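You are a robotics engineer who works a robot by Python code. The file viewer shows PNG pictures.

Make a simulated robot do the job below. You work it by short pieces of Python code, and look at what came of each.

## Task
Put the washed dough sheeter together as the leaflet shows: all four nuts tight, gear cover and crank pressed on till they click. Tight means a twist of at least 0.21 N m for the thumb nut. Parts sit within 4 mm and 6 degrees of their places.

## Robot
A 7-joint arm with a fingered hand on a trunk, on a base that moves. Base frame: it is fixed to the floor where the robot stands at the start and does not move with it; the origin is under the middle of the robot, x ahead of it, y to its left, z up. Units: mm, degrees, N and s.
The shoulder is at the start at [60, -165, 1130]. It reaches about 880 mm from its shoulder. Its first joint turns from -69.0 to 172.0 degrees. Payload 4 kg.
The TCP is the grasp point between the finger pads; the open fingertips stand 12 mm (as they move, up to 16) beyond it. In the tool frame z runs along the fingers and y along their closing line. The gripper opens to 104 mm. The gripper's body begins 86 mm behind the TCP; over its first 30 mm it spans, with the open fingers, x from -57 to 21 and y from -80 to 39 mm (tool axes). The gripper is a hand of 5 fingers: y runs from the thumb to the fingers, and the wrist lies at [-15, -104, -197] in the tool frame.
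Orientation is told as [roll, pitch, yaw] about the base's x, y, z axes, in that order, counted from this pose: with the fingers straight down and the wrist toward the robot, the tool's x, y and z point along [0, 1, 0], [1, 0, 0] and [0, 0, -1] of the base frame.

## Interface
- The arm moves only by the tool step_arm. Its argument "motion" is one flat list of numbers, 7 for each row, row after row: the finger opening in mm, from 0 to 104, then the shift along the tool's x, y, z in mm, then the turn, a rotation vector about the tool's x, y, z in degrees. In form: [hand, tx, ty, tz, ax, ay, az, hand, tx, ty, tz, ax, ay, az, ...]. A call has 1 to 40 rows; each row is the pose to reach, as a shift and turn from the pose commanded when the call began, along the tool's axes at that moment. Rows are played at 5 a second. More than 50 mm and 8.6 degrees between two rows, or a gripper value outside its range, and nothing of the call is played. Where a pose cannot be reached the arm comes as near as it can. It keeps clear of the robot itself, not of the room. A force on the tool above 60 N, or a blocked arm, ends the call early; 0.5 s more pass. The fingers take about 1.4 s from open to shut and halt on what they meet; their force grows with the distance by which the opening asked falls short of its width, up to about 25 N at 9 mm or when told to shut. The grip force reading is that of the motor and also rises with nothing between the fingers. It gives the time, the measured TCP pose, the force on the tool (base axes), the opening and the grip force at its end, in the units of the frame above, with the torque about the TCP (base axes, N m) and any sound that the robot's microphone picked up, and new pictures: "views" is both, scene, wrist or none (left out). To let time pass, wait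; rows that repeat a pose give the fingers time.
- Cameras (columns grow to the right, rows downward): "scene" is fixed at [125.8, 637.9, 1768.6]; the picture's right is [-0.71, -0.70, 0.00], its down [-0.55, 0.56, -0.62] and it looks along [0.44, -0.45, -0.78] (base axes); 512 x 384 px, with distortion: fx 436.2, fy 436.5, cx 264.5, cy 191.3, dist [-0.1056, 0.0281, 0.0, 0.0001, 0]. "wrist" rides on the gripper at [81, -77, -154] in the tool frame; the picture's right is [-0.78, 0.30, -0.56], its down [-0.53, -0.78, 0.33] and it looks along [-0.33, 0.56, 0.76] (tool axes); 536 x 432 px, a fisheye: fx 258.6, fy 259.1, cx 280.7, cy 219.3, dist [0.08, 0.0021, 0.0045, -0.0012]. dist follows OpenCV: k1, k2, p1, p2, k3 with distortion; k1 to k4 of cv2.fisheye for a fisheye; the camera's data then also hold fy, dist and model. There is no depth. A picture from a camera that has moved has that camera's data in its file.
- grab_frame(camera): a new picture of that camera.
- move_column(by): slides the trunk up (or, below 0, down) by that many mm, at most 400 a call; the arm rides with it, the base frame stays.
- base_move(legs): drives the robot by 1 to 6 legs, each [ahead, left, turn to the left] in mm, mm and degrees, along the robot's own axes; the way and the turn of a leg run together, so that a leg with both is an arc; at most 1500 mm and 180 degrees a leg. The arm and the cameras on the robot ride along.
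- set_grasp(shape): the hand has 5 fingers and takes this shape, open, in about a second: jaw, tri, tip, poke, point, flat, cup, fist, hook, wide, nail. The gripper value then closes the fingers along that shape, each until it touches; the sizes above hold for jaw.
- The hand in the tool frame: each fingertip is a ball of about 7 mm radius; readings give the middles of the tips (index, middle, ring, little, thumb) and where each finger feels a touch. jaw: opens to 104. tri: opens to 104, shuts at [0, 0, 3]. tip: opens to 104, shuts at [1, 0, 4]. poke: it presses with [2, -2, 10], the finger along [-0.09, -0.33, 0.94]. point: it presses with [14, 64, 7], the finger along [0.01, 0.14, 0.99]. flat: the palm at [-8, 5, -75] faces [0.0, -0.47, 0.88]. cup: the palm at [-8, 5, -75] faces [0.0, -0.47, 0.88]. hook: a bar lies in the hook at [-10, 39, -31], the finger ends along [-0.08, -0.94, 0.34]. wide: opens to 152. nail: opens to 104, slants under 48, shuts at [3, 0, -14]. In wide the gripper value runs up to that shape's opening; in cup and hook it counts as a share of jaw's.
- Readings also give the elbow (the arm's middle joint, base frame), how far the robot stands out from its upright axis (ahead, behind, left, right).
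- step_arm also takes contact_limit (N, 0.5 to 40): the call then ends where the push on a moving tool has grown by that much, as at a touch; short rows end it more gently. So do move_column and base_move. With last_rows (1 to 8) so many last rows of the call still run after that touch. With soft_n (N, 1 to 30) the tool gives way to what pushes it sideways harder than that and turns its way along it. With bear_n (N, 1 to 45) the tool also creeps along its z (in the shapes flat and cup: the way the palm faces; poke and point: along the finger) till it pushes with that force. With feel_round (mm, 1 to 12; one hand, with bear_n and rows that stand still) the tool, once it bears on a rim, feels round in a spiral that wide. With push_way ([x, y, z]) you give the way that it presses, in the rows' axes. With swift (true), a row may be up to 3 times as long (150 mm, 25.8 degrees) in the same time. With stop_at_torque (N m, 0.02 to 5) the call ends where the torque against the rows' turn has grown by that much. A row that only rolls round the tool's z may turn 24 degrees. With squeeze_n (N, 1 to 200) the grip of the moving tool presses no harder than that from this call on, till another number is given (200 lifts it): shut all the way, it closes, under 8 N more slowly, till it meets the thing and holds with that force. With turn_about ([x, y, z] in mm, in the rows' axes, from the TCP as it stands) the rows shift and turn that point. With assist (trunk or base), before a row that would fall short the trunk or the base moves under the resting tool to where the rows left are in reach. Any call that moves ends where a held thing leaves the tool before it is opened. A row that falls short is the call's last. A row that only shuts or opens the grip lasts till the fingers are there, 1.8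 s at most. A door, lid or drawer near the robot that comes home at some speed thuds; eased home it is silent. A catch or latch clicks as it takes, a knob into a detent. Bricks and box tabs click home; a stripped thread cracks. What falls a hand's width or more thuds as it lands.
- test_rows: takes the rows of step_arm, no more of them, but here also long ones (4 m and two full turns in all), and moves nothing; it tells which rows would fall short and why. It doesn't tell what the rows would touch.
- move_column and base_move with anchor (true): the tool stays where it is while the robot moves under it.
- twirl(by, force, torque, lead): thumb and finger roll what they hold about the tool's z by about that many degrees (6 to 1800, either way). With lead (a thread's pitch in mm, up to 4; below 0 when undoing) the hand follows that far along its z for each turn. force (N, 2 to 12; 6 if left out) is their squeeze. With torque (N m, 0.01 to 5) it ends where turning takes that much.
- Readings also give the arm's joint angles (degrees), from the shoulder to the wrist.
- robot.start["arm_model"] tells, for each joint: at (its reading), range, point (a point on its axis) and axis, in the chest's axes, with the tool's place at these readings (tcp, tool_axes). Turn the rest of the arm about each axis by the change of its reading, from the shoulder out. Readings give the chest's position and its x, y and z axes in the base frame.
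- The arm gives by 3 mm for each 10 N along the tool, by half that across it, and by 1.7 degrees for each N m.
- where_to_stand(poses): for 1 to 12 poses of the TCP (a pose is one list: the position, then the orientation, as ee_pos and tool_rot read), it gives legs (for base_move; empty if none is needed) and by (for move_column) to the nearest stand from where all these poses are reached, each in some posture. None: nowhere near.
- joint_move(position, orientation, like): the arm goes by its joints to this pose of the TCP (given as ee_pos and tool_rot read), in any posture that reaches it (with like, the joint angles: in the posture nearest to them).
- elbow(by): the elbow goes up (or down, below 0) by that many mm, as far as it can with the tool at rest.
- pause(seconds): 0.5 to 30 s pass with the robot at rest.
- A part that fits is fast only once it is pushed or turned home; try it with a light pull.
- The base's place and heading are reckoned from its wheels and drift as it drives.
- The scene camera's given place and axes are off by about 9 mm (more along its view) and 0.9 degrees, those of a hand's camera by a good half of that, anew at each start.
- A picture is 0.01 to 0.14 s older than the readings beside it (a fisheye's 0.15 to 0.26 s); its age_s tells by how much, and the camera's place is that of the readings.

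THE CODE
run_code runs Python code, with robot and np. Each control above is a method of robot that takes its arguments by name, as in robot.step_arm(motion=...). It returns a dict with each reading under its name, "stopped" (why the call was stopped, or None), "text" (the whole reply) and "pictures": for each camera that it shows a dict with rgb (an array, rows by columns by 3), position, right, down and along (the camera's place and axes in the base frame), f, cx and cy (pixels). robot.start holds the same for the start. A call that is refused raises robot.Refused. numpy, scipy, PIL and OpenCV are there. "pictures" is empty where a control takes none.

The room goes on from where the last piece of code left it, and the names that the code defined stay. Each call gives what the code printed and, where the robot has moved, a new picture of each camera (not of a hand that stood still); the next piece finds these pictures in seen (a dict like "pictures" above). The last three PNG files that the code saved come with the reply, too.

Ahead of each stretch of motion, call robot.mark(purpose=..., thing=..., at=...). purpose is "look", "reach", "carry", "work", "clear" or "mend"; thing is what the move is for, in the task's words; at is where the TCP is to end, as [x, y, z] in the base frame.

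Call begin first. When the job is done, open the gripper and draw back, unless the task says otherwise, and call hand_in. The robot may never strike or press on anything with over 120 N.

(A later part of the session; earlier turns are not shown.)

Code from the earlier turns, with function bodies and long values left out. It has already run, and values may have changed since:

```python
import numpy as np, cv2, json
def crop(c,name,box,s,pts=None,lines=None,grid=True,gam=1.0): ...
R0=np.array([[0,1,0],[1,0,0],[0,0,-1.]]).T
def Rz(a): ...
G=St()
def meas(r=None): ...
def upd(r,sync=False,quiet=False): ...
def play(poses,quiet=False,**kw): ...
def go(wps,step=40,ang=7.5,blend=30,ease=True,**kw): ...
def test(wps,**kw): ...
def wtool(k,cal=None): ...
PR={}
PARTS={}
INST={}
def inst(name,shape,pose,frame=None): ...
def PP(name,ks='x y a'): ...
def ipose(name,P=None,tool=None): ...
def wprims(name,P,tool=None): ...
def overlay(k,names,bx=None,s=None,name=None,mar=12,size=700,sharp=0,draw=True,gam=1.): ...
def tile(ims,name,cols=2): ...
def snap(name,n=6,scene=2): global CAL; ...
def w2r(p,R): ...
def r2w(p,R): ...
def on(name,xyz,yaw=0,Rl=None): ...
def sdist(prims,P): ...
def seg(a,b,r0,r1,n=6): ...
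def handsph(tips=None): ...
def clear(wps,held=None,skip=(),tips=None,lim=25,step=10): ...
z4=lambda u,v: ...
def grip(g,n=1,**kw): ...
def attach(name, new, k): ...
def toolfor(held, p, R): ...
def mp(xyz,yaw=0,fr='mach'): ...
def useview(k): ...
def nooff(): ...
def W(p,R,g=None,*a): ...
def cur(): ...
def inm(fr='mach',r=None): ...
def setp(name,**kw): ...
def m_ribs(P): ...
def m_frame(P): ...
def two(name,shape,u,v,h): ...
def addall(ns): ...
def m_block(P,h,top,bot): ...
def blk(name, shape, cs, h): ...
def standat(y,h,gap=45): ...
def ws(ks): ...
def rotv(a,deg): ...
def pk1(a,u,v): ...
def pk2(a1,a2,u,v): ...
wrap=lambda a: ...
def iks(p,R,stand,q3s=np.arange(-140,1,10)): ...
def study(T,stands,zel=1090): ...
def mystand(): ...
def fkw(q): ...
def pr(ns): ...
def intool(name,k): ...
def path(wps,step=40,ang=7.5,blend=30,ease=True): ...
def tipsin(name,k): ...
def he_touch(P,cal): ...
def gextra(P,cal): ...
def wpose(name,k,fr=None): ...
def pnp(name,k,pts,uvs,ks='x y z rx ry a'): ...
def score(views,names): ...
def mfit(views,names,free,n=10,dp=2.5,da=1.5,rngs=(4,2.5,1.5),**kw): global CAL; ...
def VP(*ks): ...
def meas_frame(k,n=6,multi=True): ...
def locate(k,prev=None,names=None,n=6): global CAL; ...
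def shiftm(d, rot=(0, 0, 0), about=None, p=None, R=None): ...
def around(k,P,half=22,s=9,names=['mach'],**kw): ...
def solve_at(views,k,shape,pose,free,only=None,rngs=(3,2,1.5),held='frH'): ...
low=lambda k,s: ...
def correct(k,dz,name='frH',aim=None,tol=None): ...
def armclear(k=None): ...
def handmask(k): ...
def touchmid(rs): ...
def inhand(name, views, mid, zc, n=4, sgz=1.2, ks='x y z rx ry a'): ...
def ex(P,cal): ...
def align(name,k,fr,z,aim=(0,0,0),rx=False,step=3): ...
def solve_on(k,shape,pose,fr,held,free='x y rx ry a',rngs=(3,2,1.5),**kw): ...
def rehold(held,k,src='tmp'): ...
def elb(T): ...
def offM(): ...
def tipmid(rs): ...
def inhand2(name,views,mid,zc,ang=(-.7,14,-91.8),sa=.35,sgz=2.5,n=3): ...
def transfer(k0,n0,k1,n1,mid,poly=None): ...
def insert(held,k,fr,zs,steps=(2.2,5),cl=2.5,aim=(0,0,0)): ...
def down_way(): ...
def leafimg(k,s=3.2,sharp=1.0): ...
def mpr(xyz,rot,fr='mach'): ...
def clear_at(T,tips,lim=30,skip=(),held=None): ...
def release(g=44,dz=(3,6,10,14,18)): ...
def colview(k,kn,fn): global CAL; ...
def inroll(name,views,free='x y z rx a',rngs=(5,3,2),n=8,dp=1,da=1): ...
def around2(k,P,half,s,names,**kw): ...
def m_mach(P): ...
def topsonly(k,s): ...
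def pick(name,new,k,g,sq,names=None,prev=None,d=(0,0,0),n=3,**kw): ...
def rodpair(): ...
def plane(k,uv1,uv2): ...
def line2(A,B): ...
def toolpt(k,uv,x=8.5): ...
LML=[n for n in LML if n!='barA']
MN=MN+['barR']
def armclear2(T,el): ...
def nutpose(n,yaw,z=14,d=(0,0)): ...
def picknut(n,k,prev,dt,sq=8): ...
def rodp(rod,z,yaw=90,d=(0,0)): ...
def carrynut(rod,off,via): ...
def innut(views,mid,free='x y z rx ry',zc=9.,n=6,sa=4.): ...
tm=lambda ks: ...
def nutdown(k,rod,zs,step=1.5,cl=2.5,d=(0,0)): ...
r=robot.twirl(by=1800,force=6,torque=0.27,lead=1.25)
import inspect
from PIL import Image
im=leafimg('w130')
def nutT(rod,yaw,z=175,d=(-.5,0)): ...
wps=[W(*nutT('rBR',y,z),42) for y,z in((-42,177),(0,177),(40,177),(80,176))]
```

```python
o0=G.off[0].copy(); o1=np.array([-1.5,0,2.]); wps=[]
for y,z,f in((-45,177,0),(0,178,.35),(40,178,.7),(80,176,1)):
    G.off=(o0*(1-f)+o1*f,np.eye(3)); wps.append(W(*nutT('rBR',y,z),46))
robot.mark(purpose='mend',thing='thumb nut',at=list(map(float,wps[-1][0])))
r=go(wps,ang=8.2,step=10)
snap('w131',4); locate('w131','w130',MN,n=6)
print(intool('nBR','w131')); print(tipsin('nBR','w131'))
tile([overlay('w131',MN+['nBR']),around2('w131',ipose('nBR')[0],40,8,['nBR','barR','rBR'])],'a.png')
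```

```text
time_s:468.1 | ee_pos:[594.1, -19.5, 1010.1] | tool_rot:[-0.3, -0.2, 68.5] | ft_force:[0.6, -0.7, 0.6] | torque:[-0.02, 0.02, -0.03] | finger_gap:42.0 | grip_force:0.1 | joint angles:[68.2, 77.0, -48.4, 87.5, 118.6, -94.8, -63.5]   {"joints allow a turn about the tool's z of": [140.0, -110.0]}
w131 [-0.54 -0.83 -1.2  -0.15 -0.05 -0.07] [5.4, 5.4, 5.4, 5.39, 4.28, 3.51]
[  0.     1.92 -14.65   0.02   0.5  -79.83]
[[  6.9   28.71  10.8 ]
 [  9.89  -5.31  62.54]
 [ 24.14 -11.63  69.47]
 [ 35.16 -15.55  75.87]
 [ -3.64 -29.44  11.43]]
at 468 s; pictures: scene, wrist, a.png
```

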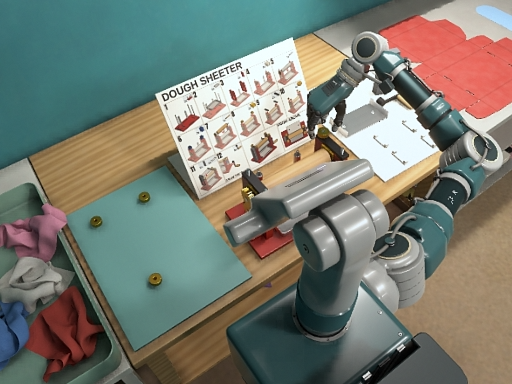

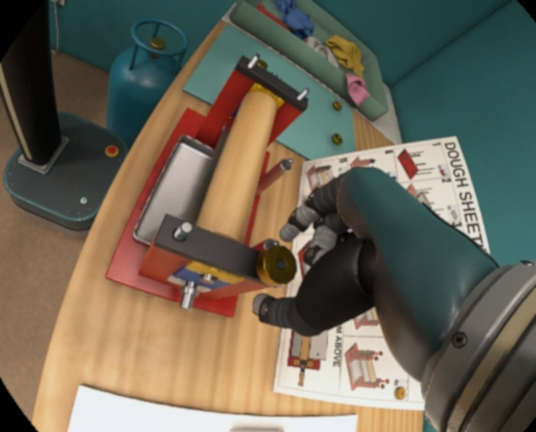

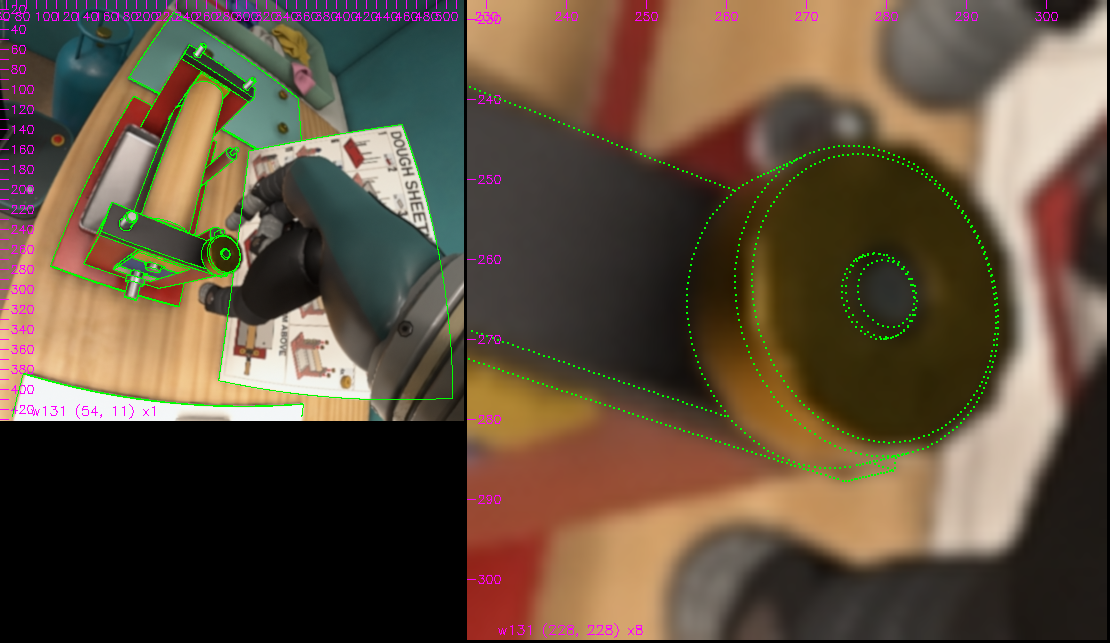

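```python
z0=PR['nBR.z']
for k in ('w131','w130'):
    PR['nBR.z']=z0; mfit([k],['nBR'],['nBR.z'],n=6,dp=2); print(k,PR['nBR.z'])
PR['nBR.z']=z0; mfit(['w131'],['nBR'],['nBR.z'],n=6,dp=2)
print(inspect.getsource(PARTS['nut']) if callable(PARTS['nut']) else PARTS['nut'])
tile([around2('w131',ipose('nBR')[0]+[0,0,8],30,10,['nBR','barR','rBR']),around2('w131',ipose('nBR')[0]+[0,0,8],30,10,['nBR','barR','rBR'],draw=False,gam=.6),around2('w130',ipose('nBR')[0]+[0,0,8],30,10,['nBR','barR','rBR']),around2('w130',ipose('nBR')[0]+[0,0,8],30,10,['nBR','barR','rBR'],draw=False,gam=.6)],'a.png')
```

```text
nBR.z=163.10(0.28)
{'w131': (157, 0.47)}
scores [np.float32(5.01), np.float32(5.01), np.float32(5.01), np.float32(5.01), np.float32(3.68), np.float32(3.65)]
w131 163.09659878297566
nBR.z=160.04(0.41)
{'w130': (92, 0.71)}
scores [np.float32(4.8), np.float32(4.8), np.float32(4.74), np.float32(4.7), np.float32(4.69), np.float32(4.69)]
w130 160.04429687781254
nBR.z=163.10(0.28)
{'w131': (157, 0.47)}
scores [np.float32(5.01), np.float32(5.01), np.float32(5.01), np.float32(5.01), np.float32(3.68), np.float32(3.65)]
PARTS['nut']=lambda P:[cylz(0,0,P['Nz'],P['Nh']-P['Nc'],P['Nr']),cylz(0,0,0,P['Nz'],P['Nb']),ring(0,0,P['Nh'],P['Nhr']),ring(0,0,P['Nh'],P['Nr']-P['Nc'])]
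at 468 s; pictures: a.png
```

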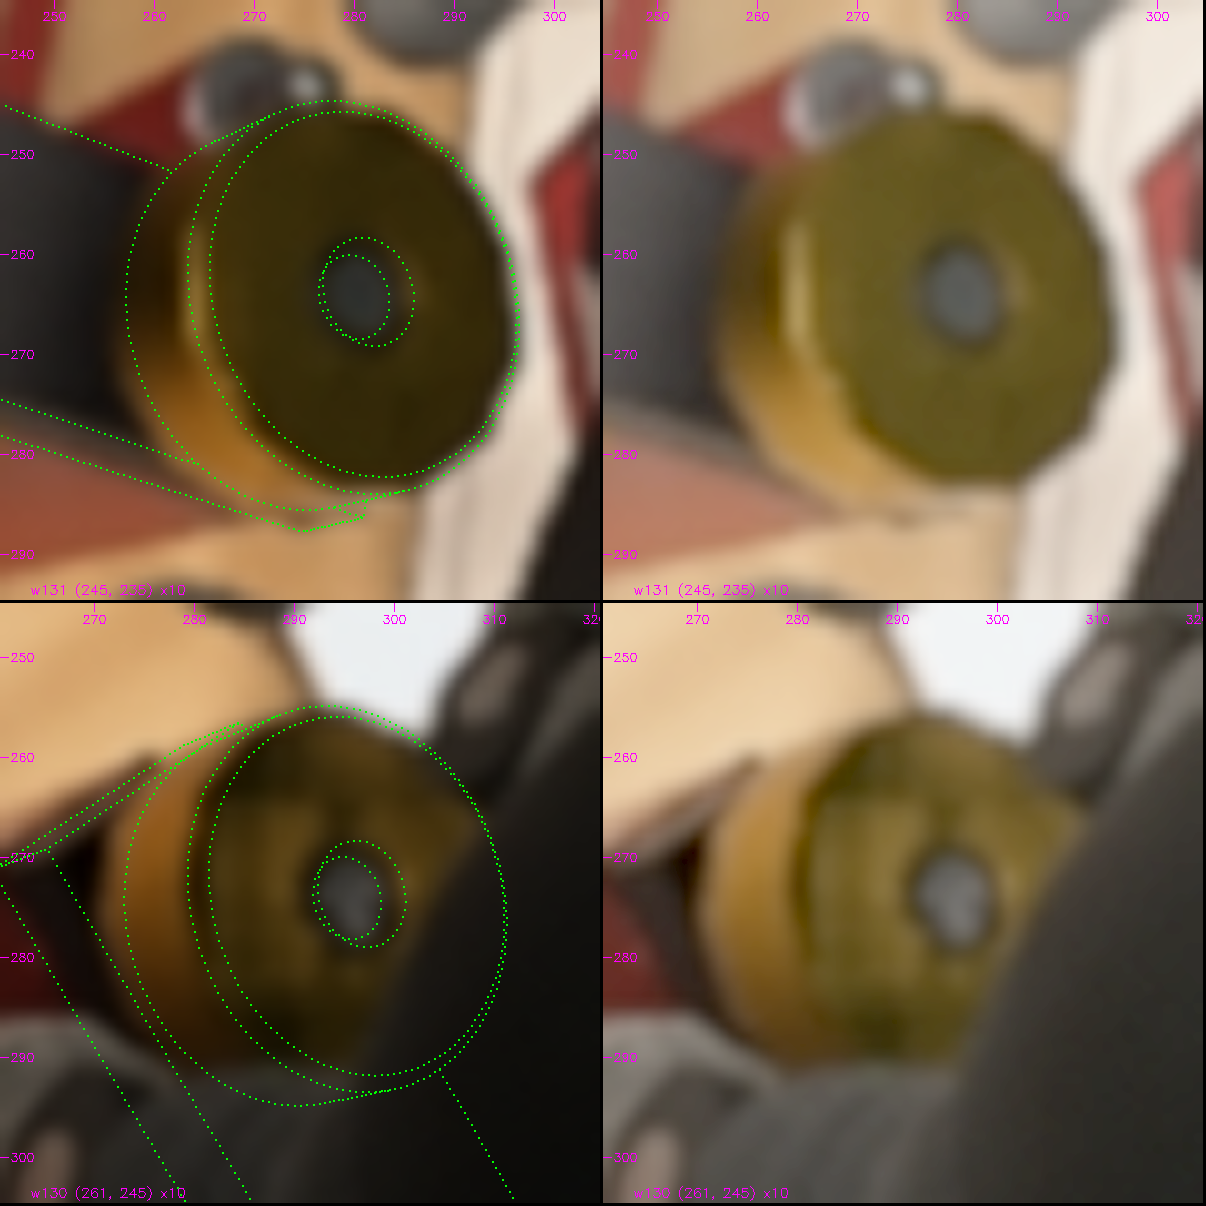

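```python
PR['nBR.z']=161.5
useview('w131')
T=nutT('rBR',80,174.8,(-.6,0)); q=W(*T,17)
robot.mark(purpose='work',thing='thumb nut',at=list(map(float,q[0])))
r=play([(q[0],q[1],G.grip),q,q,q],squeeze_n=15)
if r['grip_force']<11: r=grip(17,3)
print(r['fingertips'],r.get('touch'))
snap('w132',3,0)
tile([around2('w132',ipose('nBR')[0]+[0,0,8],50,7,['nBR'],draw=False,gam=.7)],'a.png')
```

```text
offset [-0.31 -0.49  0.56] [-0.12 -0.49 -0.17]
time_s:469.7 | ee_pos:[593.5, -19.6, 1010.6] | tool_rot:[0.2, 0.0, 68.6] | ft_force:[-0.3, -1.3, 0.2] | torque:[0.04, -0.01, 0.01] | finger_gap:24.4 | grip_force:14.8 | joint angles:[68.4, 76.6, -48.4, 87.1, 118.5, -95.5, -63.0]   {'mean force': [-0.08, -0.15, 0.22], 'touch': [[-0.7, 14.5, 4.0], None, None, None, [0.1, -12.5, 1.3]], "joints allow a turn about the tool's z of": [140.0, -110.0]}
[[-0.2, 18.9, 4.2], [-9.0, -4.0, -54.8], [-25.1, -6.8, -62.6], [-36.1, -8.0, -68.5], [0.0, -18.2, 1.9]] [[-0.7, 14.5, 4.0], None, None, None, [0.1, -12.5, 1.3]]
at 470 s; pictures: scene, wrist, a.png
```

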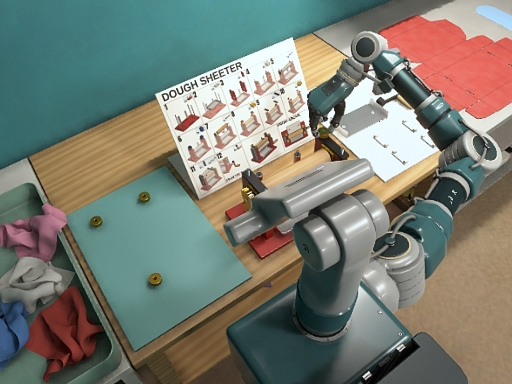

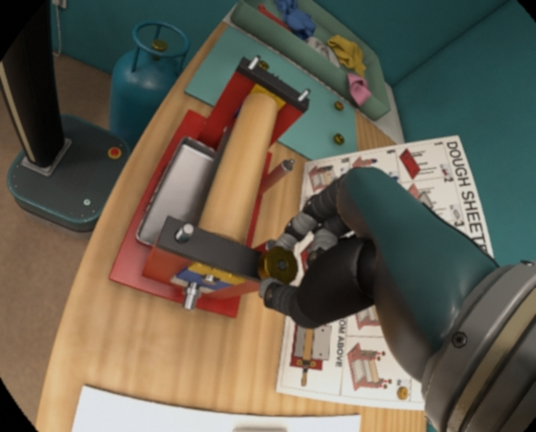

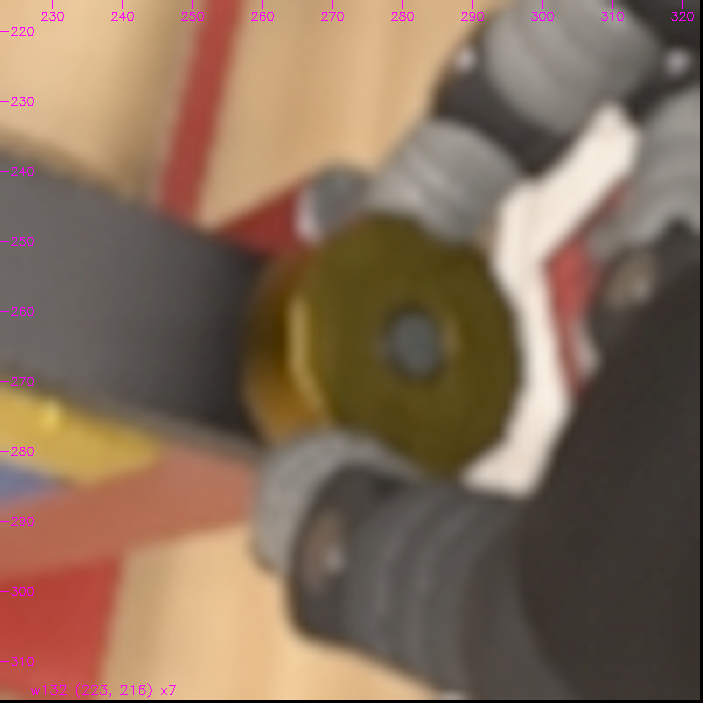

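```python
def turnz(total,step,tq=None,about=(0,.5,0),sink=0.,**kw):
    n=int(np.ceil(abs(total)/step)); a=G.p+G.R@np.array(about,float); ps=[]
    for t in np.linspace(0,total,n+1)[1:]:
        R=G.R@Rz(t); ps.append((a-R@np.array(about,float)+G.R[:,2]*sink*t/360,R,G.grip))
    if tq: kw['stop_at_torque']=tq
    return play(ps,**kw)
r=turnz(100,2.5,.25)
print(r['text'])
snap('w133',3,0)
tile([around2('w132',ipose('nBR')[0]+[0,0,8],50,6,['nBR'],draw=False,gam=.7),around2('w133',ipose('nBR')[0]+[0,0,8],50,6,['nBR'],draw=False,gam=.7)],'a.png')
```

```text
time_s:472.2 | ee_pos:[592.3, -19.4, 1009.0] | tool_rot:[0.6, -0.2, 52.5] | ft_force:[-0.9, 1.9, -0.1] | torque:[0.02, 0.03, 0.26] | finger_gap:23.3 | grip_force:15.0 | joint angles:[65.7, 82.3, -48.1, 93.6, 117.0, -84.6, -49.4] | STOP: stopped in row 8: the torque grew by the amount asked; the commanded pose is now the measured one {'touch': [[-0.2, 15.2, 4.3], None, None, None, [-2.1, -14.1, 2.2]], "joints allow a turn about the tool's z of": [120.0, -120.0], 'stopped in row 8': 'the torque grew by the amount asked; the commanded pose is now the measured one'}
time_s: 472.2
ee_pos: [592.3, -19.4, 1009.0]
tool_rot: [0.6, -0.2, 52.5]
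ft_force: [-0.9, 1.9, -0.1]
torque: [0.02, 0.03, 0.26]
finger_gap: 23.3
grip_force: 15.0
shape: tip
fingertips: [[2.1, 18.8, 4.1], [-9.3, -2.5, -58.7], [-25.5, -3.5, -66.8], [-38.0, -5.1, -69.6], [-3.2, -18.0, 1.6]]
touch: [[-0.2, 15.2, 4.3], -, -, -, [-2.1, -14.1, 2.2]]
joint angles: [65.7, 82.3, -48.1, 93.6, 117.0, -84.6, -49.4]
elbow: [235.6, -84.8, 1109.2]
joints allow a turn about the tool's z of: [120.0, -120.0]
trunk travel left (down, up): [-618.0, 292.0]
robot x, y, heading: [205.7, 426.7, -10.2]
stands out: [525.0, 240.0, 240.0, 563.0]
chest position: [207.9, 423.3, 1122.5]
chest axes: [[0.9843, -0.1767, -0.0015], [0.1767, 0.9843, 0.0038], [0.0008, -0.004, 1.0]]
stopped in row 8: the torque grew by the amount asked; the commanded pose is now the measured one
at 472 s; pictures: scene, wrist, a.png
```

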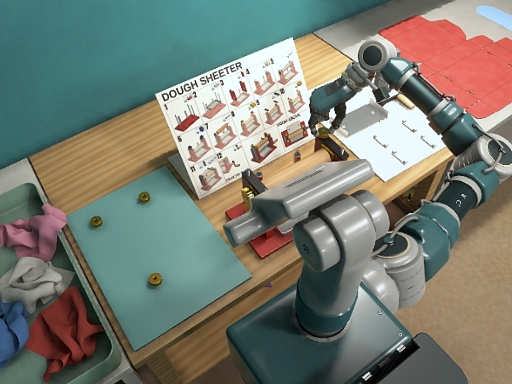

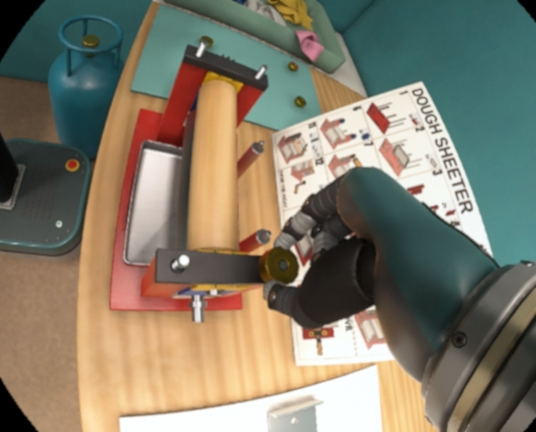

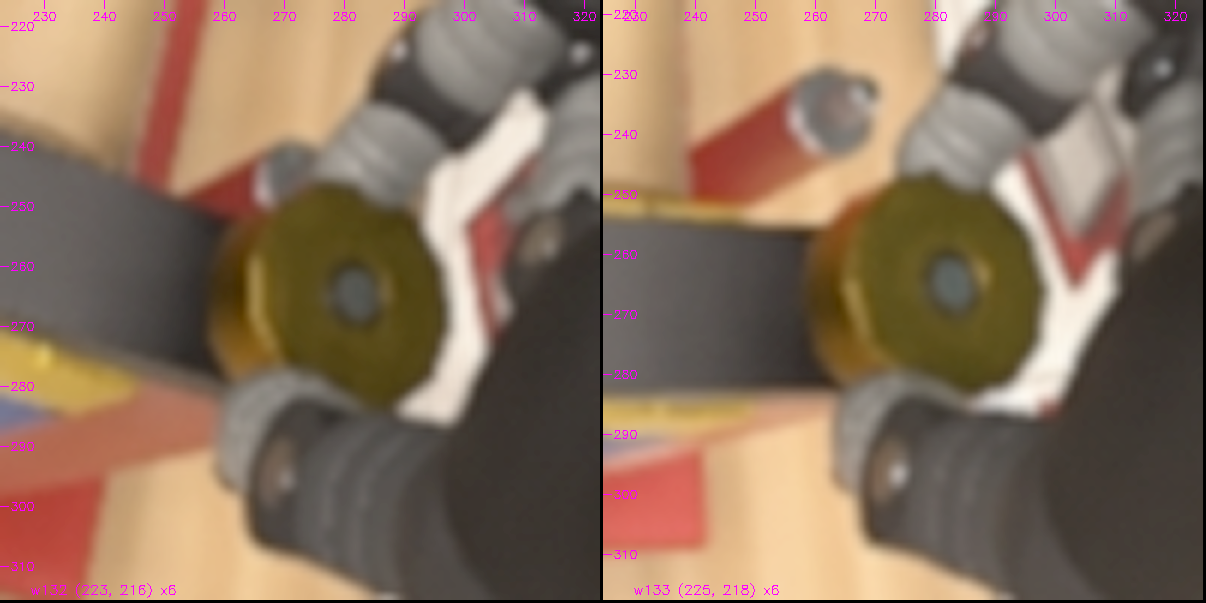

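```python
r=turnz(3.5,1.8)
print(r['fingertips'],r['touch'])
```

```text
time_s:472.9 | ee_pos:[591.3, -17.0, 1010.8] | tool_rot:[0.5, -0.2, 49.2] | ft_force:[-5.4, 5.9, 1.0] | torque:[0.03, 0.0, 0.19] | finger_gap:22.3 | grip_force:15.5 | joint angles:[65.1, 83.8, -48.2, 95.6, 116.4, -81.9, -46.2]   {'touch': [[-1.1, 13.8, 4.3], None, None, None, [4.7, -9.5, 1.8]], "joints allow a turn about the tool's z of": [120.0, -130.0]}
[[0.9, 17.9, 3.7], [-9.3, -2.5, -58.7], [-25.5, -3.5, -66.8], [-38.0, -5.1, -69.6], [6.4, -14.2, 1.6]] [[-1.1, 13.8, 4.3], None, None, None, [4.7, -9.5, 1.8]]
at 473 s; pictures: scene, wrist
```

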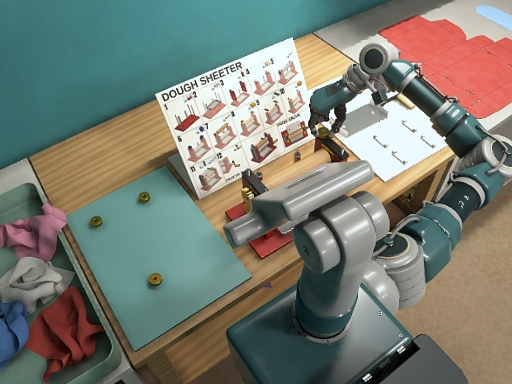

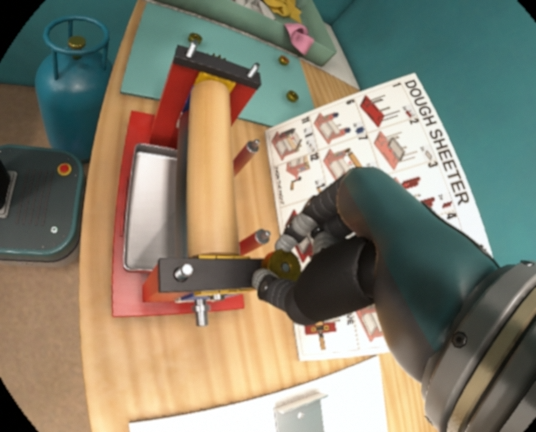

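```python
MN.append('nBR') if 'nBR' not in MN else None
nooff()
print(LML,{n:ipose(n)[0] for n in('nutB','nutC','nutD')})
g=nutpose('nutC',10,14,(-.7,0)); pre=(g[0]+[0,0,65],g[1])
p0,R_=cur()
wps=[(G.p+[0,0,30],G.R,42),W([640,130,1065],Rz(40)@R0,42),W([760,360,1030],Rz(22)@R0,42),W(*pre,42)]
tips42=[[0.9,29.6,4.4],[-9.7,-4.2,-47.9],[-24.5,-7.1,-54.6],[-36.1,-9.0,-60.9],[0.2,-29.8,3.3]]
clear(wps,tips=tips42,lim=40); test(wps+[W(*g,42)])
```

```text
['mach', 'gmat', 'leaf', 'frL', 'frR', 'rFL', 'rBL', 'rFR', 'rBR', 'nutB', 'nutC', 'nutD'] {'nutB': array([662.76, 483.77, 828.2 ]), 'nutC': array([909.66, 494.18, 828.2 ]), 'nutD': array([883.94, 357.33, 828.2 ])}
clearance {'frR/fing': (25.9, '1/69'), 'frR/thumb': (27.4, '1/69'), 'yeR/fing': (36.3, '1/69'), 'yeR/thumb': (25.6, '1/69'), 'rBL/thumb': (35.3, '28/69'), 'rBR/fing': (19.6, '1/69'), 'rBR/thumb': (18.7, '1/69'), 'barR/fing': (18.1, '1/69'), 'barR/thumb': (18.3, '1/69'), 'nBR/fing': (9.3, '1/69'), 'nBR/thumb': (8.5, '1/69')}
every row is in reach
fingertips at the last pose, as now bent (base frame): [[931.0, 497.0, 838.0], [912.0, 484.0, 901.0], [914.0, 469.0, 908.0], [915.0, 457.0, 912.0], [898.0, 498.0, 840.0]]
at 473 s; pictures: scene, wrist
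```

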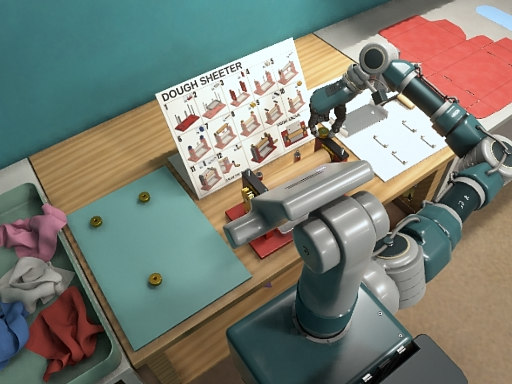

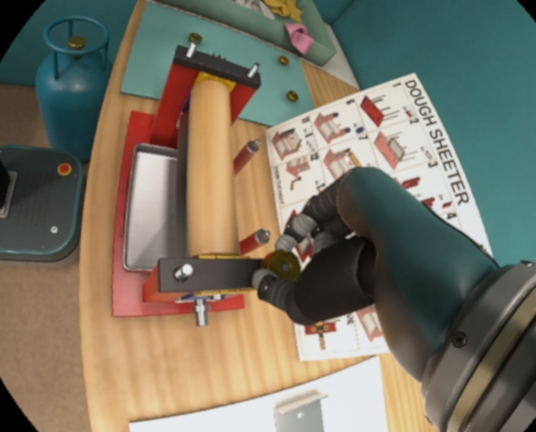

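```python
st=mystand(); print(st)
def elbowpred(T,q3=-48):
    out=[]
    for q,m,el in iks(T[0],T[1],np.array(st),np.array([q3])):
        if q[4]>0 and q[1]>-20:
            p,R=T; wr=p+R@[-15,-104,-197]; s=np.array(seg(wr,el,50,38,4)[:1]+seg(wr+(el-wr)*.2,el-(el-wr)*.15,40,45,8)+[(*el,62)])
            cl={n:round(float((sdist(wprims(n,PR),s[:,:3])-s[:,3]).min())) for n in G.scene if INST[n][1]!='tool'}
            n=min(cl,key=cl.get); out.append((np.round(q),round(m),np.round(el),n,cl[n]))
    return out
for nm,yw in (('nutC',10),('nutD',10),('nutB',40),('nutB',79)):
    for q3 in(-48,-60): print(nm,yw,q3,elbowpred(nutpose(nm,yw,14),q3))
```

```text
(np.float64(209.2010503214896), np.float64(420.94504266015804), np.float64(-10.017875832483123), np.float64(1122.9))
nutC 10 -48 [(array([ 62., -13., -48.,  50.,  21., -70.,  27.]), 10, array([546., 287., 984.]), 'frL', 3)]
nutC 10 -60 [(array([ 67., -10., -60.,  50.,  32., -67.,  33.]), 13, array([ 557.,  267., 1004.]), 'barL', -16)]
nutD 10 -48 [(array([ 57.,   8., -48.,  72.,  31., -74.,  23.]), 31, array([520., 165., 951.]), 'frL', -46)]
nutD 10 -60 [(array([ 63.,  13., -60.,  72.,  39., -70.,  30.]), 36, array([528., 139., 982.]), 'barL', -37)]
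nutB 40 -48 [(array([ 35.,   5., -48., 113.,  28., -93.,  13.]), 22, array([438., 195., 852.]), 'mach', 15)]
nutB 40 -60 [(array([ 46.,  14., -60., 113.,  37., -85.,  25.]), 30, array([473., 142., 900.]), 'trayM', -2)]
nutB 79 -48 [(array([ 43.,   9., -48., 102.,  60., -87., -24.]), 28, array([470., 168., 887.]), 'frL', -16)]
nutB 79 -60 [(array([ 53.,  16., -60., 102.,  68., -77., -18.]), 38, array([492., 126., 931.]), 'frL', -38)]
at 473 s; pictures: none, as the robot has not moved
```

```python
for r,p,R in G.log[-42:]:
    print(r['time_s'],r['ee_pos'],r['tool_rot'][2],r['joint angles'],r['elbow'],r['chest position'][2])
for nm,yw in (('nutC',10),('nutD',10),('nutB',40)):
    for q3 in(-80,-100,-120): print(nm,yw,q3,elbowpred(nutpose(nm,yw,14),q3))
```

```text
299.5 [607.7, 482.4, 847.9] -8.9 [87.8, 6.4, -103.9, 121.7, 46.9, -95.6, 116.8] [570.3, 176.9, 1108.1] 1126.6
303.5 [599.5, 205.4, 1012.0] 81.7 [87.9, 65.3, -73.3, 112.4, 120.5, -77.2, -44.0] [340.5, -69.2, 1132.1] 1130.5
305.4 [598.3, 205.7, 997.1] 81.7 [85.9, 65.7, -73.8, 112.9, 119.7, -75.6, -44.9] [340.9, -68.8, 1123.9] 1130.5
305.9 [599.4, 206.3, 994.8] 81.7 [85.7, 65.8, -73.8, 112.9, 119.6, -75.4, -45.1] [337.9, -69.8, 1125.7] 1130.6
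308.3 [598.6, 205.2, 1015.0] 81.7 [87.4, 65.2, -72.3, 112.2, 120.9, -77.6, -43.7] [341.6, -68.8, 1132.8] 1130.5
312.8 [913.6, 303.9, 920.6] -36.1 [92.8, -1.8, -99.9, 44.6, 59.5, -86.4, 69.8] [576.3, 224.2, 1143.3] 1129.3
316.3 [902.6, 288.3, 845.8] -34.7 [86.4, 1.4, -101.6, 49.3, 54.5, -82.2, 74.3] [574.3, 209.1, 1102.4] 1129.3
317.4 [903.2, 290.3, 846.0] -34.7 [86.3, 1.3, -101.6, 49.0, 54.5, -82.0, 74.2] [574.3, 209.1, 1102.4] 1129.3
322.8 [556.0, -10.3, 1012.9] 79.7 [91.8, 90.9, -78.3, 101.1, 126.3, -82.7, -82.6] [190.7, -84.8, 1133.5] 1131.8
324.9 [557.1, -9.2, 995.7] 80.2 [90.1, 91.8, -79.5, 102.2, 126.1, -79.7, -85.2] [183.7, -82.3, 1135.2] 1131.8
325.9 [557.9, -7.5, 995.4] 80.2 [90.0, 91.7, -79.4, 102.2, 126.1, -79.7, -85.1] [186.8, -83.2, 1137.8] 1131.8
328.4 [558.4, -9.6, 1015.3] 80.2 [91.2, 90.9, -77.3, 101.3, 126.3, -82.5, -83.3] [188.1, -82.9, 1136.2] 1131.8
332.1 [729.1, 464.2, 894.0] 21.5 [87.0, 18.8, -93.0, 105.7, 53.7, -67.7, 62.7] [540.4, 107.3, 1111.0] 1129.3
333.4 [731.0, 464.1, 848.9] 21.5 [82.6, 18.6, -96.1, 104.3, 47.6, -64.3, 64.6] [539.2, 111.0, 1082.8] 1130.0
335.1 [730.1, 464.5, 840.7] 21.5 [81.6, 18.5, -96.4, 103.8, 46.5, -63.7, 64.6] [540.4, 109.0, 1076.7] 1130.0
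337.0 [730.0, 464.4, 840.3] 21.5 [81.5, 18.5, -96.4, 103.8, 46.4, -63.6, 64.6] [539.3, 108.5, 1077.3] 1130.0
339.0 [731.8, 464.9, 877.7] 21.5 [84.7, 18.8, -93.4, 105.2, 50.9, -66.6, 63.1] [541.6, 110.6, 1098.9] 1130.0
342.5 [600.3, 205.9, 1028.8] 79.6 [88.5, 65.8, -71.3, 112.2, 121.7, -77.0, -41.8] [338.0, -68.1, 1130.7] 1128.7
343.1 [601.5, 203.1, 1024.5] 79.0 [87.8, 66.3, -71.4, 112.5, 121.3, -76.5, -41.9] [334.2, -69.3, 1132.6] 1128.7
345.9 [599.8, 201.1, 999.1] 78.7 [84.9, 67.6, -72.2, 114.1, 119.1, -73.6, -43.2] [328.1, -72.7, 1124.0] 1128.7
348.3 [599.7, 203.4, 1024.5] 78.6 [87.2, 66.7, -70.3, 113.2, 120.6, -76.5, -41.1] [329.6, -70.6, 1130.9] 1128.7
351.4 [675.0, 575.1, 892.0] 68.4 [86.4, 8.7, -92.2, 97.0, 78.5, -51.7, 12.6] [564.8, 164.4, 1104.5] 1126.2
353.6 [678.0, 565.9, 852.7] 67.9 [82.5, 9.9, -94.5, 97.1, 73.8, -48.8, 13.0] [558.4, 159.5, 1077.9] 1126.2
354.5 [677.1, 566.5, 853.5] 67.9 [90.9, 8.7, -103.0, 97.2, 79.2, -40.8, 15.8] [565.4, 162.7, 1124.3] 1121.0
356.6 [677.3, 566.8, 840.2] 67.9 [90.1, 8.1, -104.4, 96.1, 78.6, -39.4, 15.7] [562.5, 168.7, 1116.6] 1122.5
358.7 [677.0, 566.7, 840.0] 67.9 [90.0, 8.2, -104.4, 96.2, 78.4, -39.2, 15.7] [567.6, 168.5, 1116.8] 1122.5
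364.0 [563.5, -10.3, 1032.3] 80.0 [98.2, 80.0, -81.0, 88.9, 127.6, -98.6, -72.4] [253.6, -84.6, 1139.7] 1122.7
365.0 [561.3, -11.2, 1023.4] 80.0 [96.7, 81.1, -81.2, 89.1, 128.9, -96.8, -74.6] [248.3, -85.1, 1136.3] 1122.7
367.8 [562.5, -11.6, 996.1] 79.5 [93.7, 82.3, -82.2, 90.3, 128.4, -93.5, -76.6] [239.3, -85.6, 1130.4] 1122.7
370.5 [561.5, -11.4, 1022.9] 79.5 [95.7, 81.3, -80.0, 89.3, 128.7, -96.7, -74.0] [247.4, -85.6, 1132.7] 1122.7
373.8 [698.4, 373.5, 907.9] 5.0 [96.2, 30.4, -99.5, 118.9, 54.6, -73.7, 80.5] [503.7, 51.2, 1151.7] 1121.5
374.7 [698.4, 373.3, 908.3] 5.1 [96.2, 30.5, -99.5, 118.9, 54.6, -73.6, 80.5] [504.1, 47.6, 1151.2] 1121.5
377.7 [700.5, 373.9, 841.6] 4.6 [89.0, 29.7, -104.0, 117.0, 44.4, -70.4, 84.4] [509.7, 51.1, 1109.9] 1121.3
379.4 [700.4, 373.9, 842.5] 4.6 [88.9, 29.5, -104.0, 116.9, 44.2, -70.5, 84.5] [508.7, 52.6, 1113.5] 1121.3
384.1 [592.7, -17.7, 1031.8] 78.6 [98.4, 75.5, -82.1, 82.9, 126.5, -97.8, -73.4] [280.5, -81.8, 1142.8] 1125.0
387.1 [593.5, -16.8, 1012.1] 78.6 [96.0, 76.3, -82.5, 83.6, 126.5, -95.4, -75.3] [275.1, -83.2, 1134.3] 1125.0
388.4 [594.0, -17.8, 1011.2] 78.6 [95.8, 76.4, -82.4, 83.7, 126.5, -95.4, -75.3] [275.1, -83.2, 1134.3] 1125.0
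464.0 [608.2, -13.5, 1007.4] -66.8 [67.3, 71.9, -48.4, 119.6, 53.8, -112.8, 87.6] [293.1, -76.6, 1092.7] 1126.1
468.1 [594.1, -19.5, 1010.1] 68.5 [68.2, 77.0, -48.4, 87.5, 118.6, -94.8, -63.5] [267.4, -82.8, 1099.9] 1122.6
469.7 [593.5, -19.6, 1010.6] 68.6 [68.4, 76.6, -48.4, 87.1, 118.5, -95.5, -63.0] [269.3, -85.1, 1101.8] 1122.5
472.2 [592.3, -19.4, 1009.0] 52.5 [65.7, 82.3, -48.1, 93.6, 117.0, -84.6, -49.4] [235.6, -84.8, 1109.2] 1122.5
472.9 [591.3, -17.0, 1010.8] 49.2 [65.1, 83.8, -48.2, 95.6, 116.4, -81.9, -46.2] [230.2, -85.8, 1111.7] 1122.9
nutC 10 -80 [(array([ 76.,  -6., -80.,  50.,  49., -60.,  41.]), 17, array([ 570.,  248., 1046.]), 'rFL', -11)]
nutC 10 -100 [(array([  86.,   -6., -100.,   50.,   66.,  -52.,   48.]), 17, array([ 577.,  247., 1094.]), 'rFL', 30)]
nutC 10 -120 [(array([  95.,  -10., -120.,   50.,   85.,  -42.,   51.]), 13, array([ 578.,  263., 1140.]), 'rFL', 78)]
nutD 10 -80 [(array([ 75.,  17., -80.,  72.,  52., -61.,  40.]), 40, array([ 541.,  115., 1040.]), 'rBL', -12)]
nutD 10 -100 [(array([  87.,   17., -100.,   72.,   63.,  -51.,   48.]), 40, array([ 550.,  114., 1102.]), 'rBL', 23)]
nutD 10 -120 [(array([  98.,   13., -120.,   72.,   76.,  -39.,   54.]), 27, array([ 557.,  134., 1162.]), 'rBL', 59)]
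nutB 40 -80 [(array([ 66.,  20., -80., 113.,  46., -71.,  41.]), 31, array([514.,  98., 992.]), 'barL', -26)]
nutB 40 -100 [(array([  85.,   20., -100.,  113.,   51.,  -57.,   55.]), 31, array([ 540.,   93., 1092.]), 'rFL', 19)]
nutB 40 -120 [(array([ 104.,   14., -120.,  113.,   52.,  -40.,   73.]), 27, array([ 548.,  129., 1196.]), 'rFL', 79)]
at 473 s; pictures: none, as the robot has not moved
```

```python
robot.mark(purpose='clear',thing='thumb nut',at=list(map(float,G.p+[0,0,45])))
G.p,G.R=meas()
r=play([(G.p+[0,0,z],G.R,42) for z in(0,0,6,20,36,45)])
r=upd(robot.elbow(by=45)); print(r['elbow'])
```

```text
time_s:476.9 | ee_pos:[593.5, -18.3, 1054.0] | tool_rot:[0.4, 0.1, 48.5] | ft_force:[-0.2, -0.4, -0.2] | torque:[0.02, -0.02, 0.03] | finger_gap:43.7 | grip_force:0.1 | joint angles:[70.6, 80.4, -44.6, 93.1, 114.4, -89.8, -41.4]   {"joints allow a turn about the tool's z of": [110.0, -40.0]}
time_s:478.6 | ee_pos:[593.5, -18.4, 1054.0] | tool_rot:[0.4, 0.1, 48.5] | ft_force:[-0.2, 0.3, -0.1] | torque:[0.01, 0.0, 0.0] | finger_gap:43.7 | grip_force:0.1 | joint angles:[72.0, 80.9, -46.9, 93.3, 114.8, -88.9, -41.8]   
[246.1, -87.2, 1117.4]
at 479 s; pictures: scene, wrist
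```

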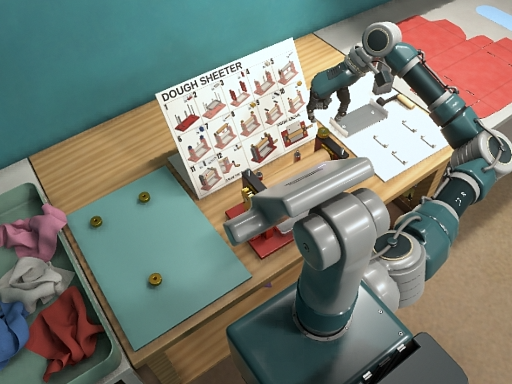

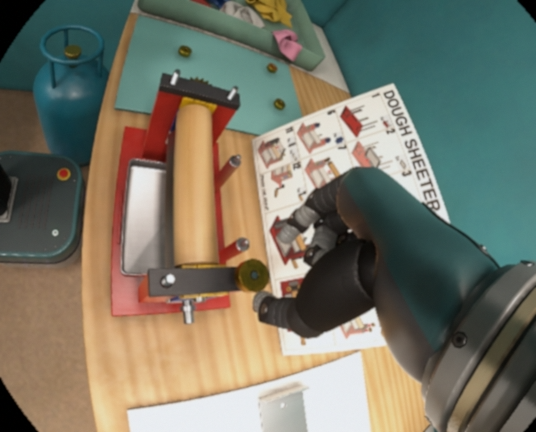

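```python
st=mystand()
for T in [(np.array([640,130,1070.]),Rz(40)@R0),(np.array([700,250,1070.]),Rz(30)@R0),(np.array([760,360,1060.]),Rz(22)@R0),(np.array([840,440,1040.]),Rz(15)@R0),(np.array([880,470,1000.]),Rz(12)@R0),(np.array([909,494,907.]),Rz(10)@R0)]:
    for q3 in (-47,-60,-75): print(T[0],q3,elbowpred(T,q3))
```

```text
[ 640.  130. 1070.] -47 [(array([ 76.,  67., -47., 111., 100., -83.,  -6.]), 32, array([ 327.,  -82., 1105.]), 'rFR', 145)]
[ 640.  130. 1070.] -60 [(array([ 86.,  70., -60., 111., 104., -79.,  -7.]), 33, array([ 315.,  -86., 1128.]), 'rFR', 160)]
[ 640.  130. 1070.] -75 [(array([ 99.,  72., -75., 111., 107., -74.,  -8.]), 33, array([ 305.,  -87., 1150.]), 'rFR', 174)]
[ 700.  250. 1070.] -47 [(array([ 77.,  43., -47., 111.,  79., -91.,  20.]), 24, array([ 450.,  -17., 1082.]), 'rFR', 39)]
[ 700.  250. 1070.] -60 [(array([ 87.,  48., -60., 111.,  84., -82.,  21.]), 33, array([ 433.,  -34., 1122.]), 'rFR', 83)]
[ 700.  250. 1070.] -75 [(array([ 98.,  51., -75., 111.,  89., -74.,  22.]), 33, array([ 416.,  -43., 1164.]), 'rFR', 127)]
[ 760.  360. 1060.] -47 [(array([ 75.,  19., -47., 100.,  57., -99.,  31.]), 16, array([ 536.,   94., 1057.]), 'woodM', 21)]
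[ 760.  360. 1060.] -60 [(array([ 85.,  26., -60., 100.,  66., -89.,  36.]), 26, array([ 526.,   63., 1107.]), 'rFR', 56)]
[ 760.  360. 1060.] -75 [(array([ 96.,  30., -75., 100.,  75., -78.,  40.]), 37, array([ 511.,   44., 1163.]), 'rFR', 99)]
[ 840.  440. 1040.] -47 [(array([ 76.,   0., -47.,  78.,  40., -95.,  29.]), 20, array([ 569.,  200., 1055.]), 'rFL', -17)]
[ 840.  440. 1040.] -60 [(array([ 83.,   6., -60.,  78.,  53., -88.,  37.]), 27, array([ 570.,  168., 1097.]), 'rFL', 33)]
[ 840.  440. 1040.] -75 [(array([ 93.,  10., -75.,  78.,  65., -78.,  42.]), 33, array([ 564.,  147., 1150.]), 'rFL', 90)]
[ 880.  470. 1000.] -47 [(array([ 74.,  -7., -47.,  65.,  33., -88.,  28.]), 16, array([ 570.,  244., 1047.]), 'rFL', -13)]
[ 880.  470. 1000.] -60 [(array([ 81.,  -2., -60.,  65.,  45., -83.,  35.]), 21, array([ 576.,  217., 1081.]), 'rFL', 10)]
[ 880.  470. 1000.] -75 [(array([ 89.,   2., -75.,  65.,  59., -75.,  41.]), 25, array([ 576.,  197., 1126.]), 'rFL', 55)]
[909. 494. 907.] -47 [(array([ 67., -13., -47.,  53.,  24., -76.,  27.]), 10, array([ 559.,  282., 1014.]), 'barL', 1)]
[909. 494. 907.] -60 [(array([ 73.,  -9., -60.,  53.,  36., -73.,  34.]), 14, array([ 568.,  260., 1039.]), 'rFL', -7)]
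[909. 494. 907.] -75 [(array([ 80.,  -6., -75.,  53.,  49., -67.,  40.]), 17, array([ 576.,  243., 1074.]), 'rFL', 9)]
at 479 s; pictures: none, as the robot has not moved
```

```python
g=nutpose('nutC',10,14,(-.7,0)); pre=(g[0]+[0,0,65],g[1])
robot.mark(purpose='reach',thing='thumb nut',at=list(map(float,W(*g)[0])))
r=go([W([695,250,1075],Rz(30)@R0,42)]); print(r['elbow'],armclear())
need=1200-r['elbow'][2]
if need>15: r=upd(robot.elbow(by=float(need))); print(r['elbow'])
```

```text
time_s:480.9 | ee_pos:[697.7, 251.9, 1073.0] | tool_rot:[0.1, 0.0, 29.4] | ft_force:[0.0, -0.1, 0.3] | torque:[-0.01, 0.01, 0.0] | finger_gap:43.7 | grip_force:0.0 | joint angles:[83.9, 47.4, -55.8, 111.2, 82.5, -85.0, 21.6]   {"joints allow a turn about the tool's z of": [180.0, -170.0]}
[433.5, -23.2, 1113.6] {}
time_s:481.9 | ee_pos:[697.9, 252.2, 1072.8] | tool_rot:[0.1, 0.0, 29.4] | ft_force:[0.4, -0.3, 0.7] | torque:[0.0, 0.0, -0.02] | finger_gap:43.7 | grip_force:0.0 | joint angles:[87.2, 48.8, -60.3, 111.2, 84.2, -82.2, 21.9]   
[426.1, -27.8, 1129.1]
at 482 s; pictures: scene, wrist
```

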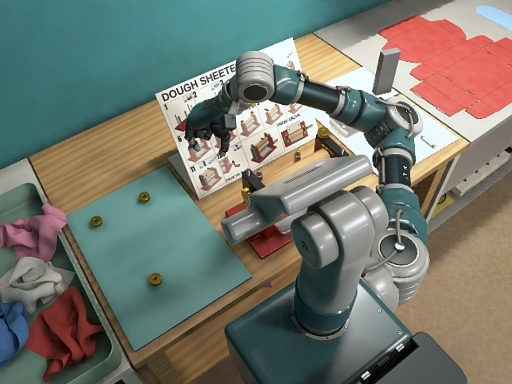

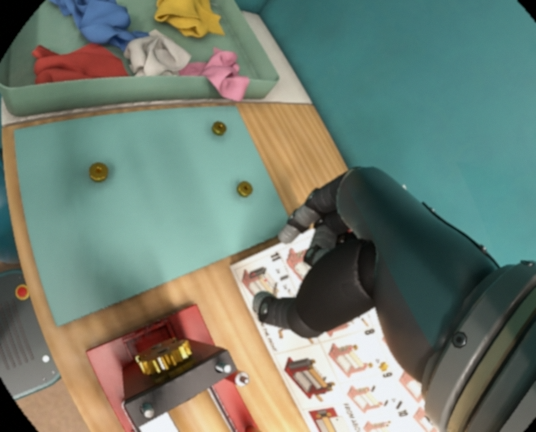

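```python
print(G.last['text'][-400:])
st=mystand()
for T in [(np.array([800,410,1040.]),Rz(18)@R0),(np.array([860,460,1000.]),Rz(13)@R0),(np.array([895,485,960.]),Rz(11)@R0)]:
    for q3 in (-60,-75,-90): print(T[0],q3,elbowpred(T,q3))
```

```text
.9, -55.2], [-35.9, -7.4, -62.7], [1.1, -29.0, 3.3]]
joint angles: [87.2, 48.8, -60.3, 111.2, 84.2, -82.2, 21.9]
elbow: [426.1, -27.8, 1129.1]
trunk travel left (down, up): [-620.0, 290.0]
robot x, y, heading: [205.6, 426.7, -10.2]
stands out: [571.0, 240.0, 240.0, 489.0]
chest position: [208.0, 424.0, 1128.5]
chest axes: [[0.9843, -0.1768, -0.0025], [0.1768, 0.9842, 0.0026], [0.002, -0.003, 1.0]]
[ 800.  410. 1040.] -60 [(array([ 82.,  15., -60.,  91.,  57., -89.,  38.]), 26, array([ 554.,  122., 1091.]), 'woodM', 49)]
[ 800.  410. 1040.] -75 [(array([ 93.,  19., -75.,  91.,  67., -79.,  43.]), 36, array([ 545.,  100., 1149.]), 'woodM', 106)]
[ 800.  410. 1040.] -90 [(array([104.,  20., -90.,  91.,  77., -68.,  47.]), 43, array([ 533.,   95., 1207.]), 'rFR', 159)]
[ 860.  460. 1000.] -60 [(array([ 79.,   2., -60.,  73.,  46., -85.,  37.]), 25, array([ 571.,  196., 1073.]), 'rFL', 3)]
[ 860.  460. 1000.] -75 [(array([ 88.,   6., -75.,  73.,  59., -76.,  43.]), 29, array([ 572.,  174., 1124.]), 'rFL', 56)]
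[ 860.  460. 1000.] -90 [(array([ 98.,   7., -90.,  73.,  71., -67.,  48.]), 30, array([ 567.,  168., 1176.]), 'rFL', 109)]
[895. 485. 960.] -60 [(array([ 77.,  -6., -60.,  59.,  41., -78.,  34.]), 17, array([ 573.,  239., 1063.]), 'rFL', -2)]
[895. 485. 960.] -75 [(array([ 85.,  -2., -75.,  59.,  54., -72.,  41.]), 21, array([ 578.,  221., 1104.]), 'rFL', 33)]
[895. 485. 960.] -90 [(array([ 93.,  -1., -90.,  59.,  67., -64.,  45.]), 22, array([ 578.,  215., 1147.]), 'rFL', 76)]
at 482 s; pictures: none, as the robot has not moved
```

```python
r=go([W([810,420,1035],Rz(18)@R0,42)]); print(r['elbow'],armclear())
```

```text
time_s:483.9 | ee_pos:[816.1, 418.5, 1032.6] | tool_rot:[-0.2, 0.2, 17.1] | ft_force:[0.4, -0.4, -0.1] | torque:[0.04, -0.02, -0.03] | finger_gap:43.7 | grip_force:0.0 | joint angles:[89.3, 16.0, -71.6, 87.1, 63.4, -80.6, 41.3]   {"joints allow a turn about the tool's z of": [110.0, -100.0]}
[552.9, 122.3, 1134.2] {}
at 484 s; pictures: scene, wrist
```

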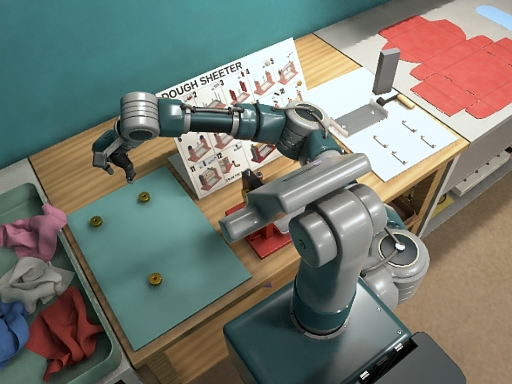

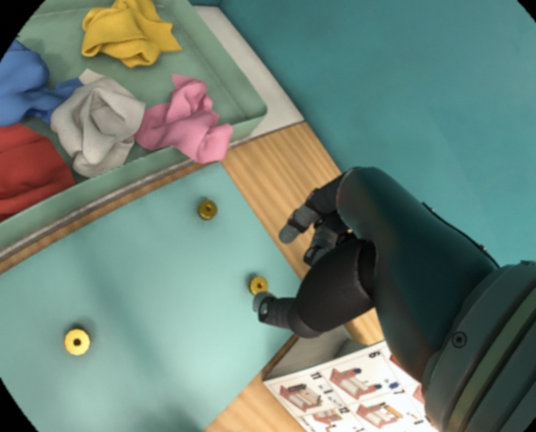

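```python
r=go([W(g[0]+[-4,-3,105],g[1],42)],step=30); print(r['elbow'],armclear())
snap('w134',4); locate('w134',None,LML,n=6)
tile([overlay('w134',LML)],'a.png')
```

```text
time_s:486.3 | ee_pos:[912.6, 488.0, 943.8] | tool_rot:[-0.1, -0.1, 9.3] | ft_force:[-0.3, 0.1, 0.0] | torque:[-0.01, 0.02, -0.02] | finger_gap:43.7 | grip_force:0.1 | joint angles:[87.0, -3.8, -82.4, 54.1, 58.6, -65.8, 42.3]   {"joints allow a turn about the tool's z of": [40.0, -50.0]}
[577.4, 234.4, 1119.8] {'rFL': 50, 'rBL': 66, 'barL': 64}
w134 [ 0.43 -1.5  -0.7  -0.08  0.01 -0.08] [5.6, 5.6, 5.6, 5.6, 4.56, 3.41]
at 486 s; pictures: scene, wrist, a.png
```

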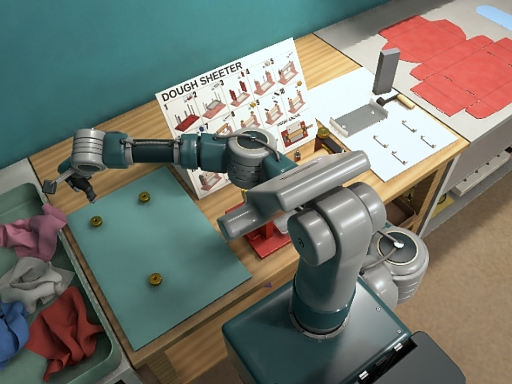

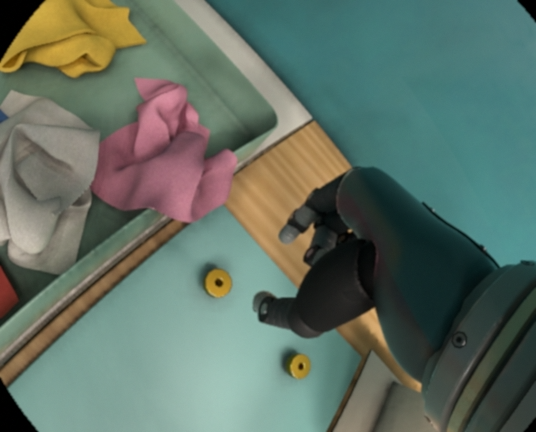

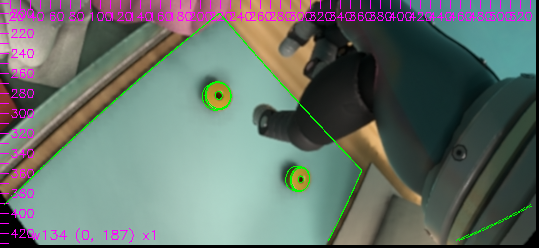

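```python
useview('w134')
r=upd(robot.elbow(by=50)); print(r['elbow'])
r=go([W(g[0]+[0,0,40],g[1],42)],step=25); print(r['elbow'],armclear())
snap('w135',4); locate('w135','w134',LML,n=3); print(intool('nutC','w135'))
```

```text
offset [ 8.74 -5.54 -3.81] [-0.18 -0.15 -0.61]
time_s:487.5 | ee_pos:[912.8, 488.0, 943.7] | tool_rot:[-0.1, -0.1, 9.3] | ft_force:[-0.5, 0.3, -0.4] | torque:[0.0, -0.03, -0.02] | finger_gap:43.7 | grip_force:0.0 | joint angles:[97.1, -4.3, -102.2, 54.1, 76.6, -56.0, 46.8]   
[575.9, 238.5, 1173.9]
time_s:488.8 | ee_pos:[905.5, 496.6, 883.6] | tool_rot:[0.2, 0.3, 9.8] | ft_force:[0.4, 0.3, 0.5] | torque:[0.01, 0.04, 0.02] | finger_gap:43.7 | grip_force:0.0 | joint angles:[85.9, -4.4, -93.8, 53.6, 62.5, -57.0, 47.2]   {"joints allow a turn about the tool's z of": [40.0, -50.0]}
[573.5, 239.6, 1112.4] {'frL': 66, 'woodM': 69, 'yeL': 67, 'rFL': 44, 'rBL': 63, 'barL': 57}
w135 [ 2.13 -1.47  0.44 -0.07 -0.05 -0.07] [5.18, 5.18, 4.14]
[  0.58   1.14 -54.97  -0.06  -0.26  -9.96]
at 489 s; pictures: scene, wrist
```

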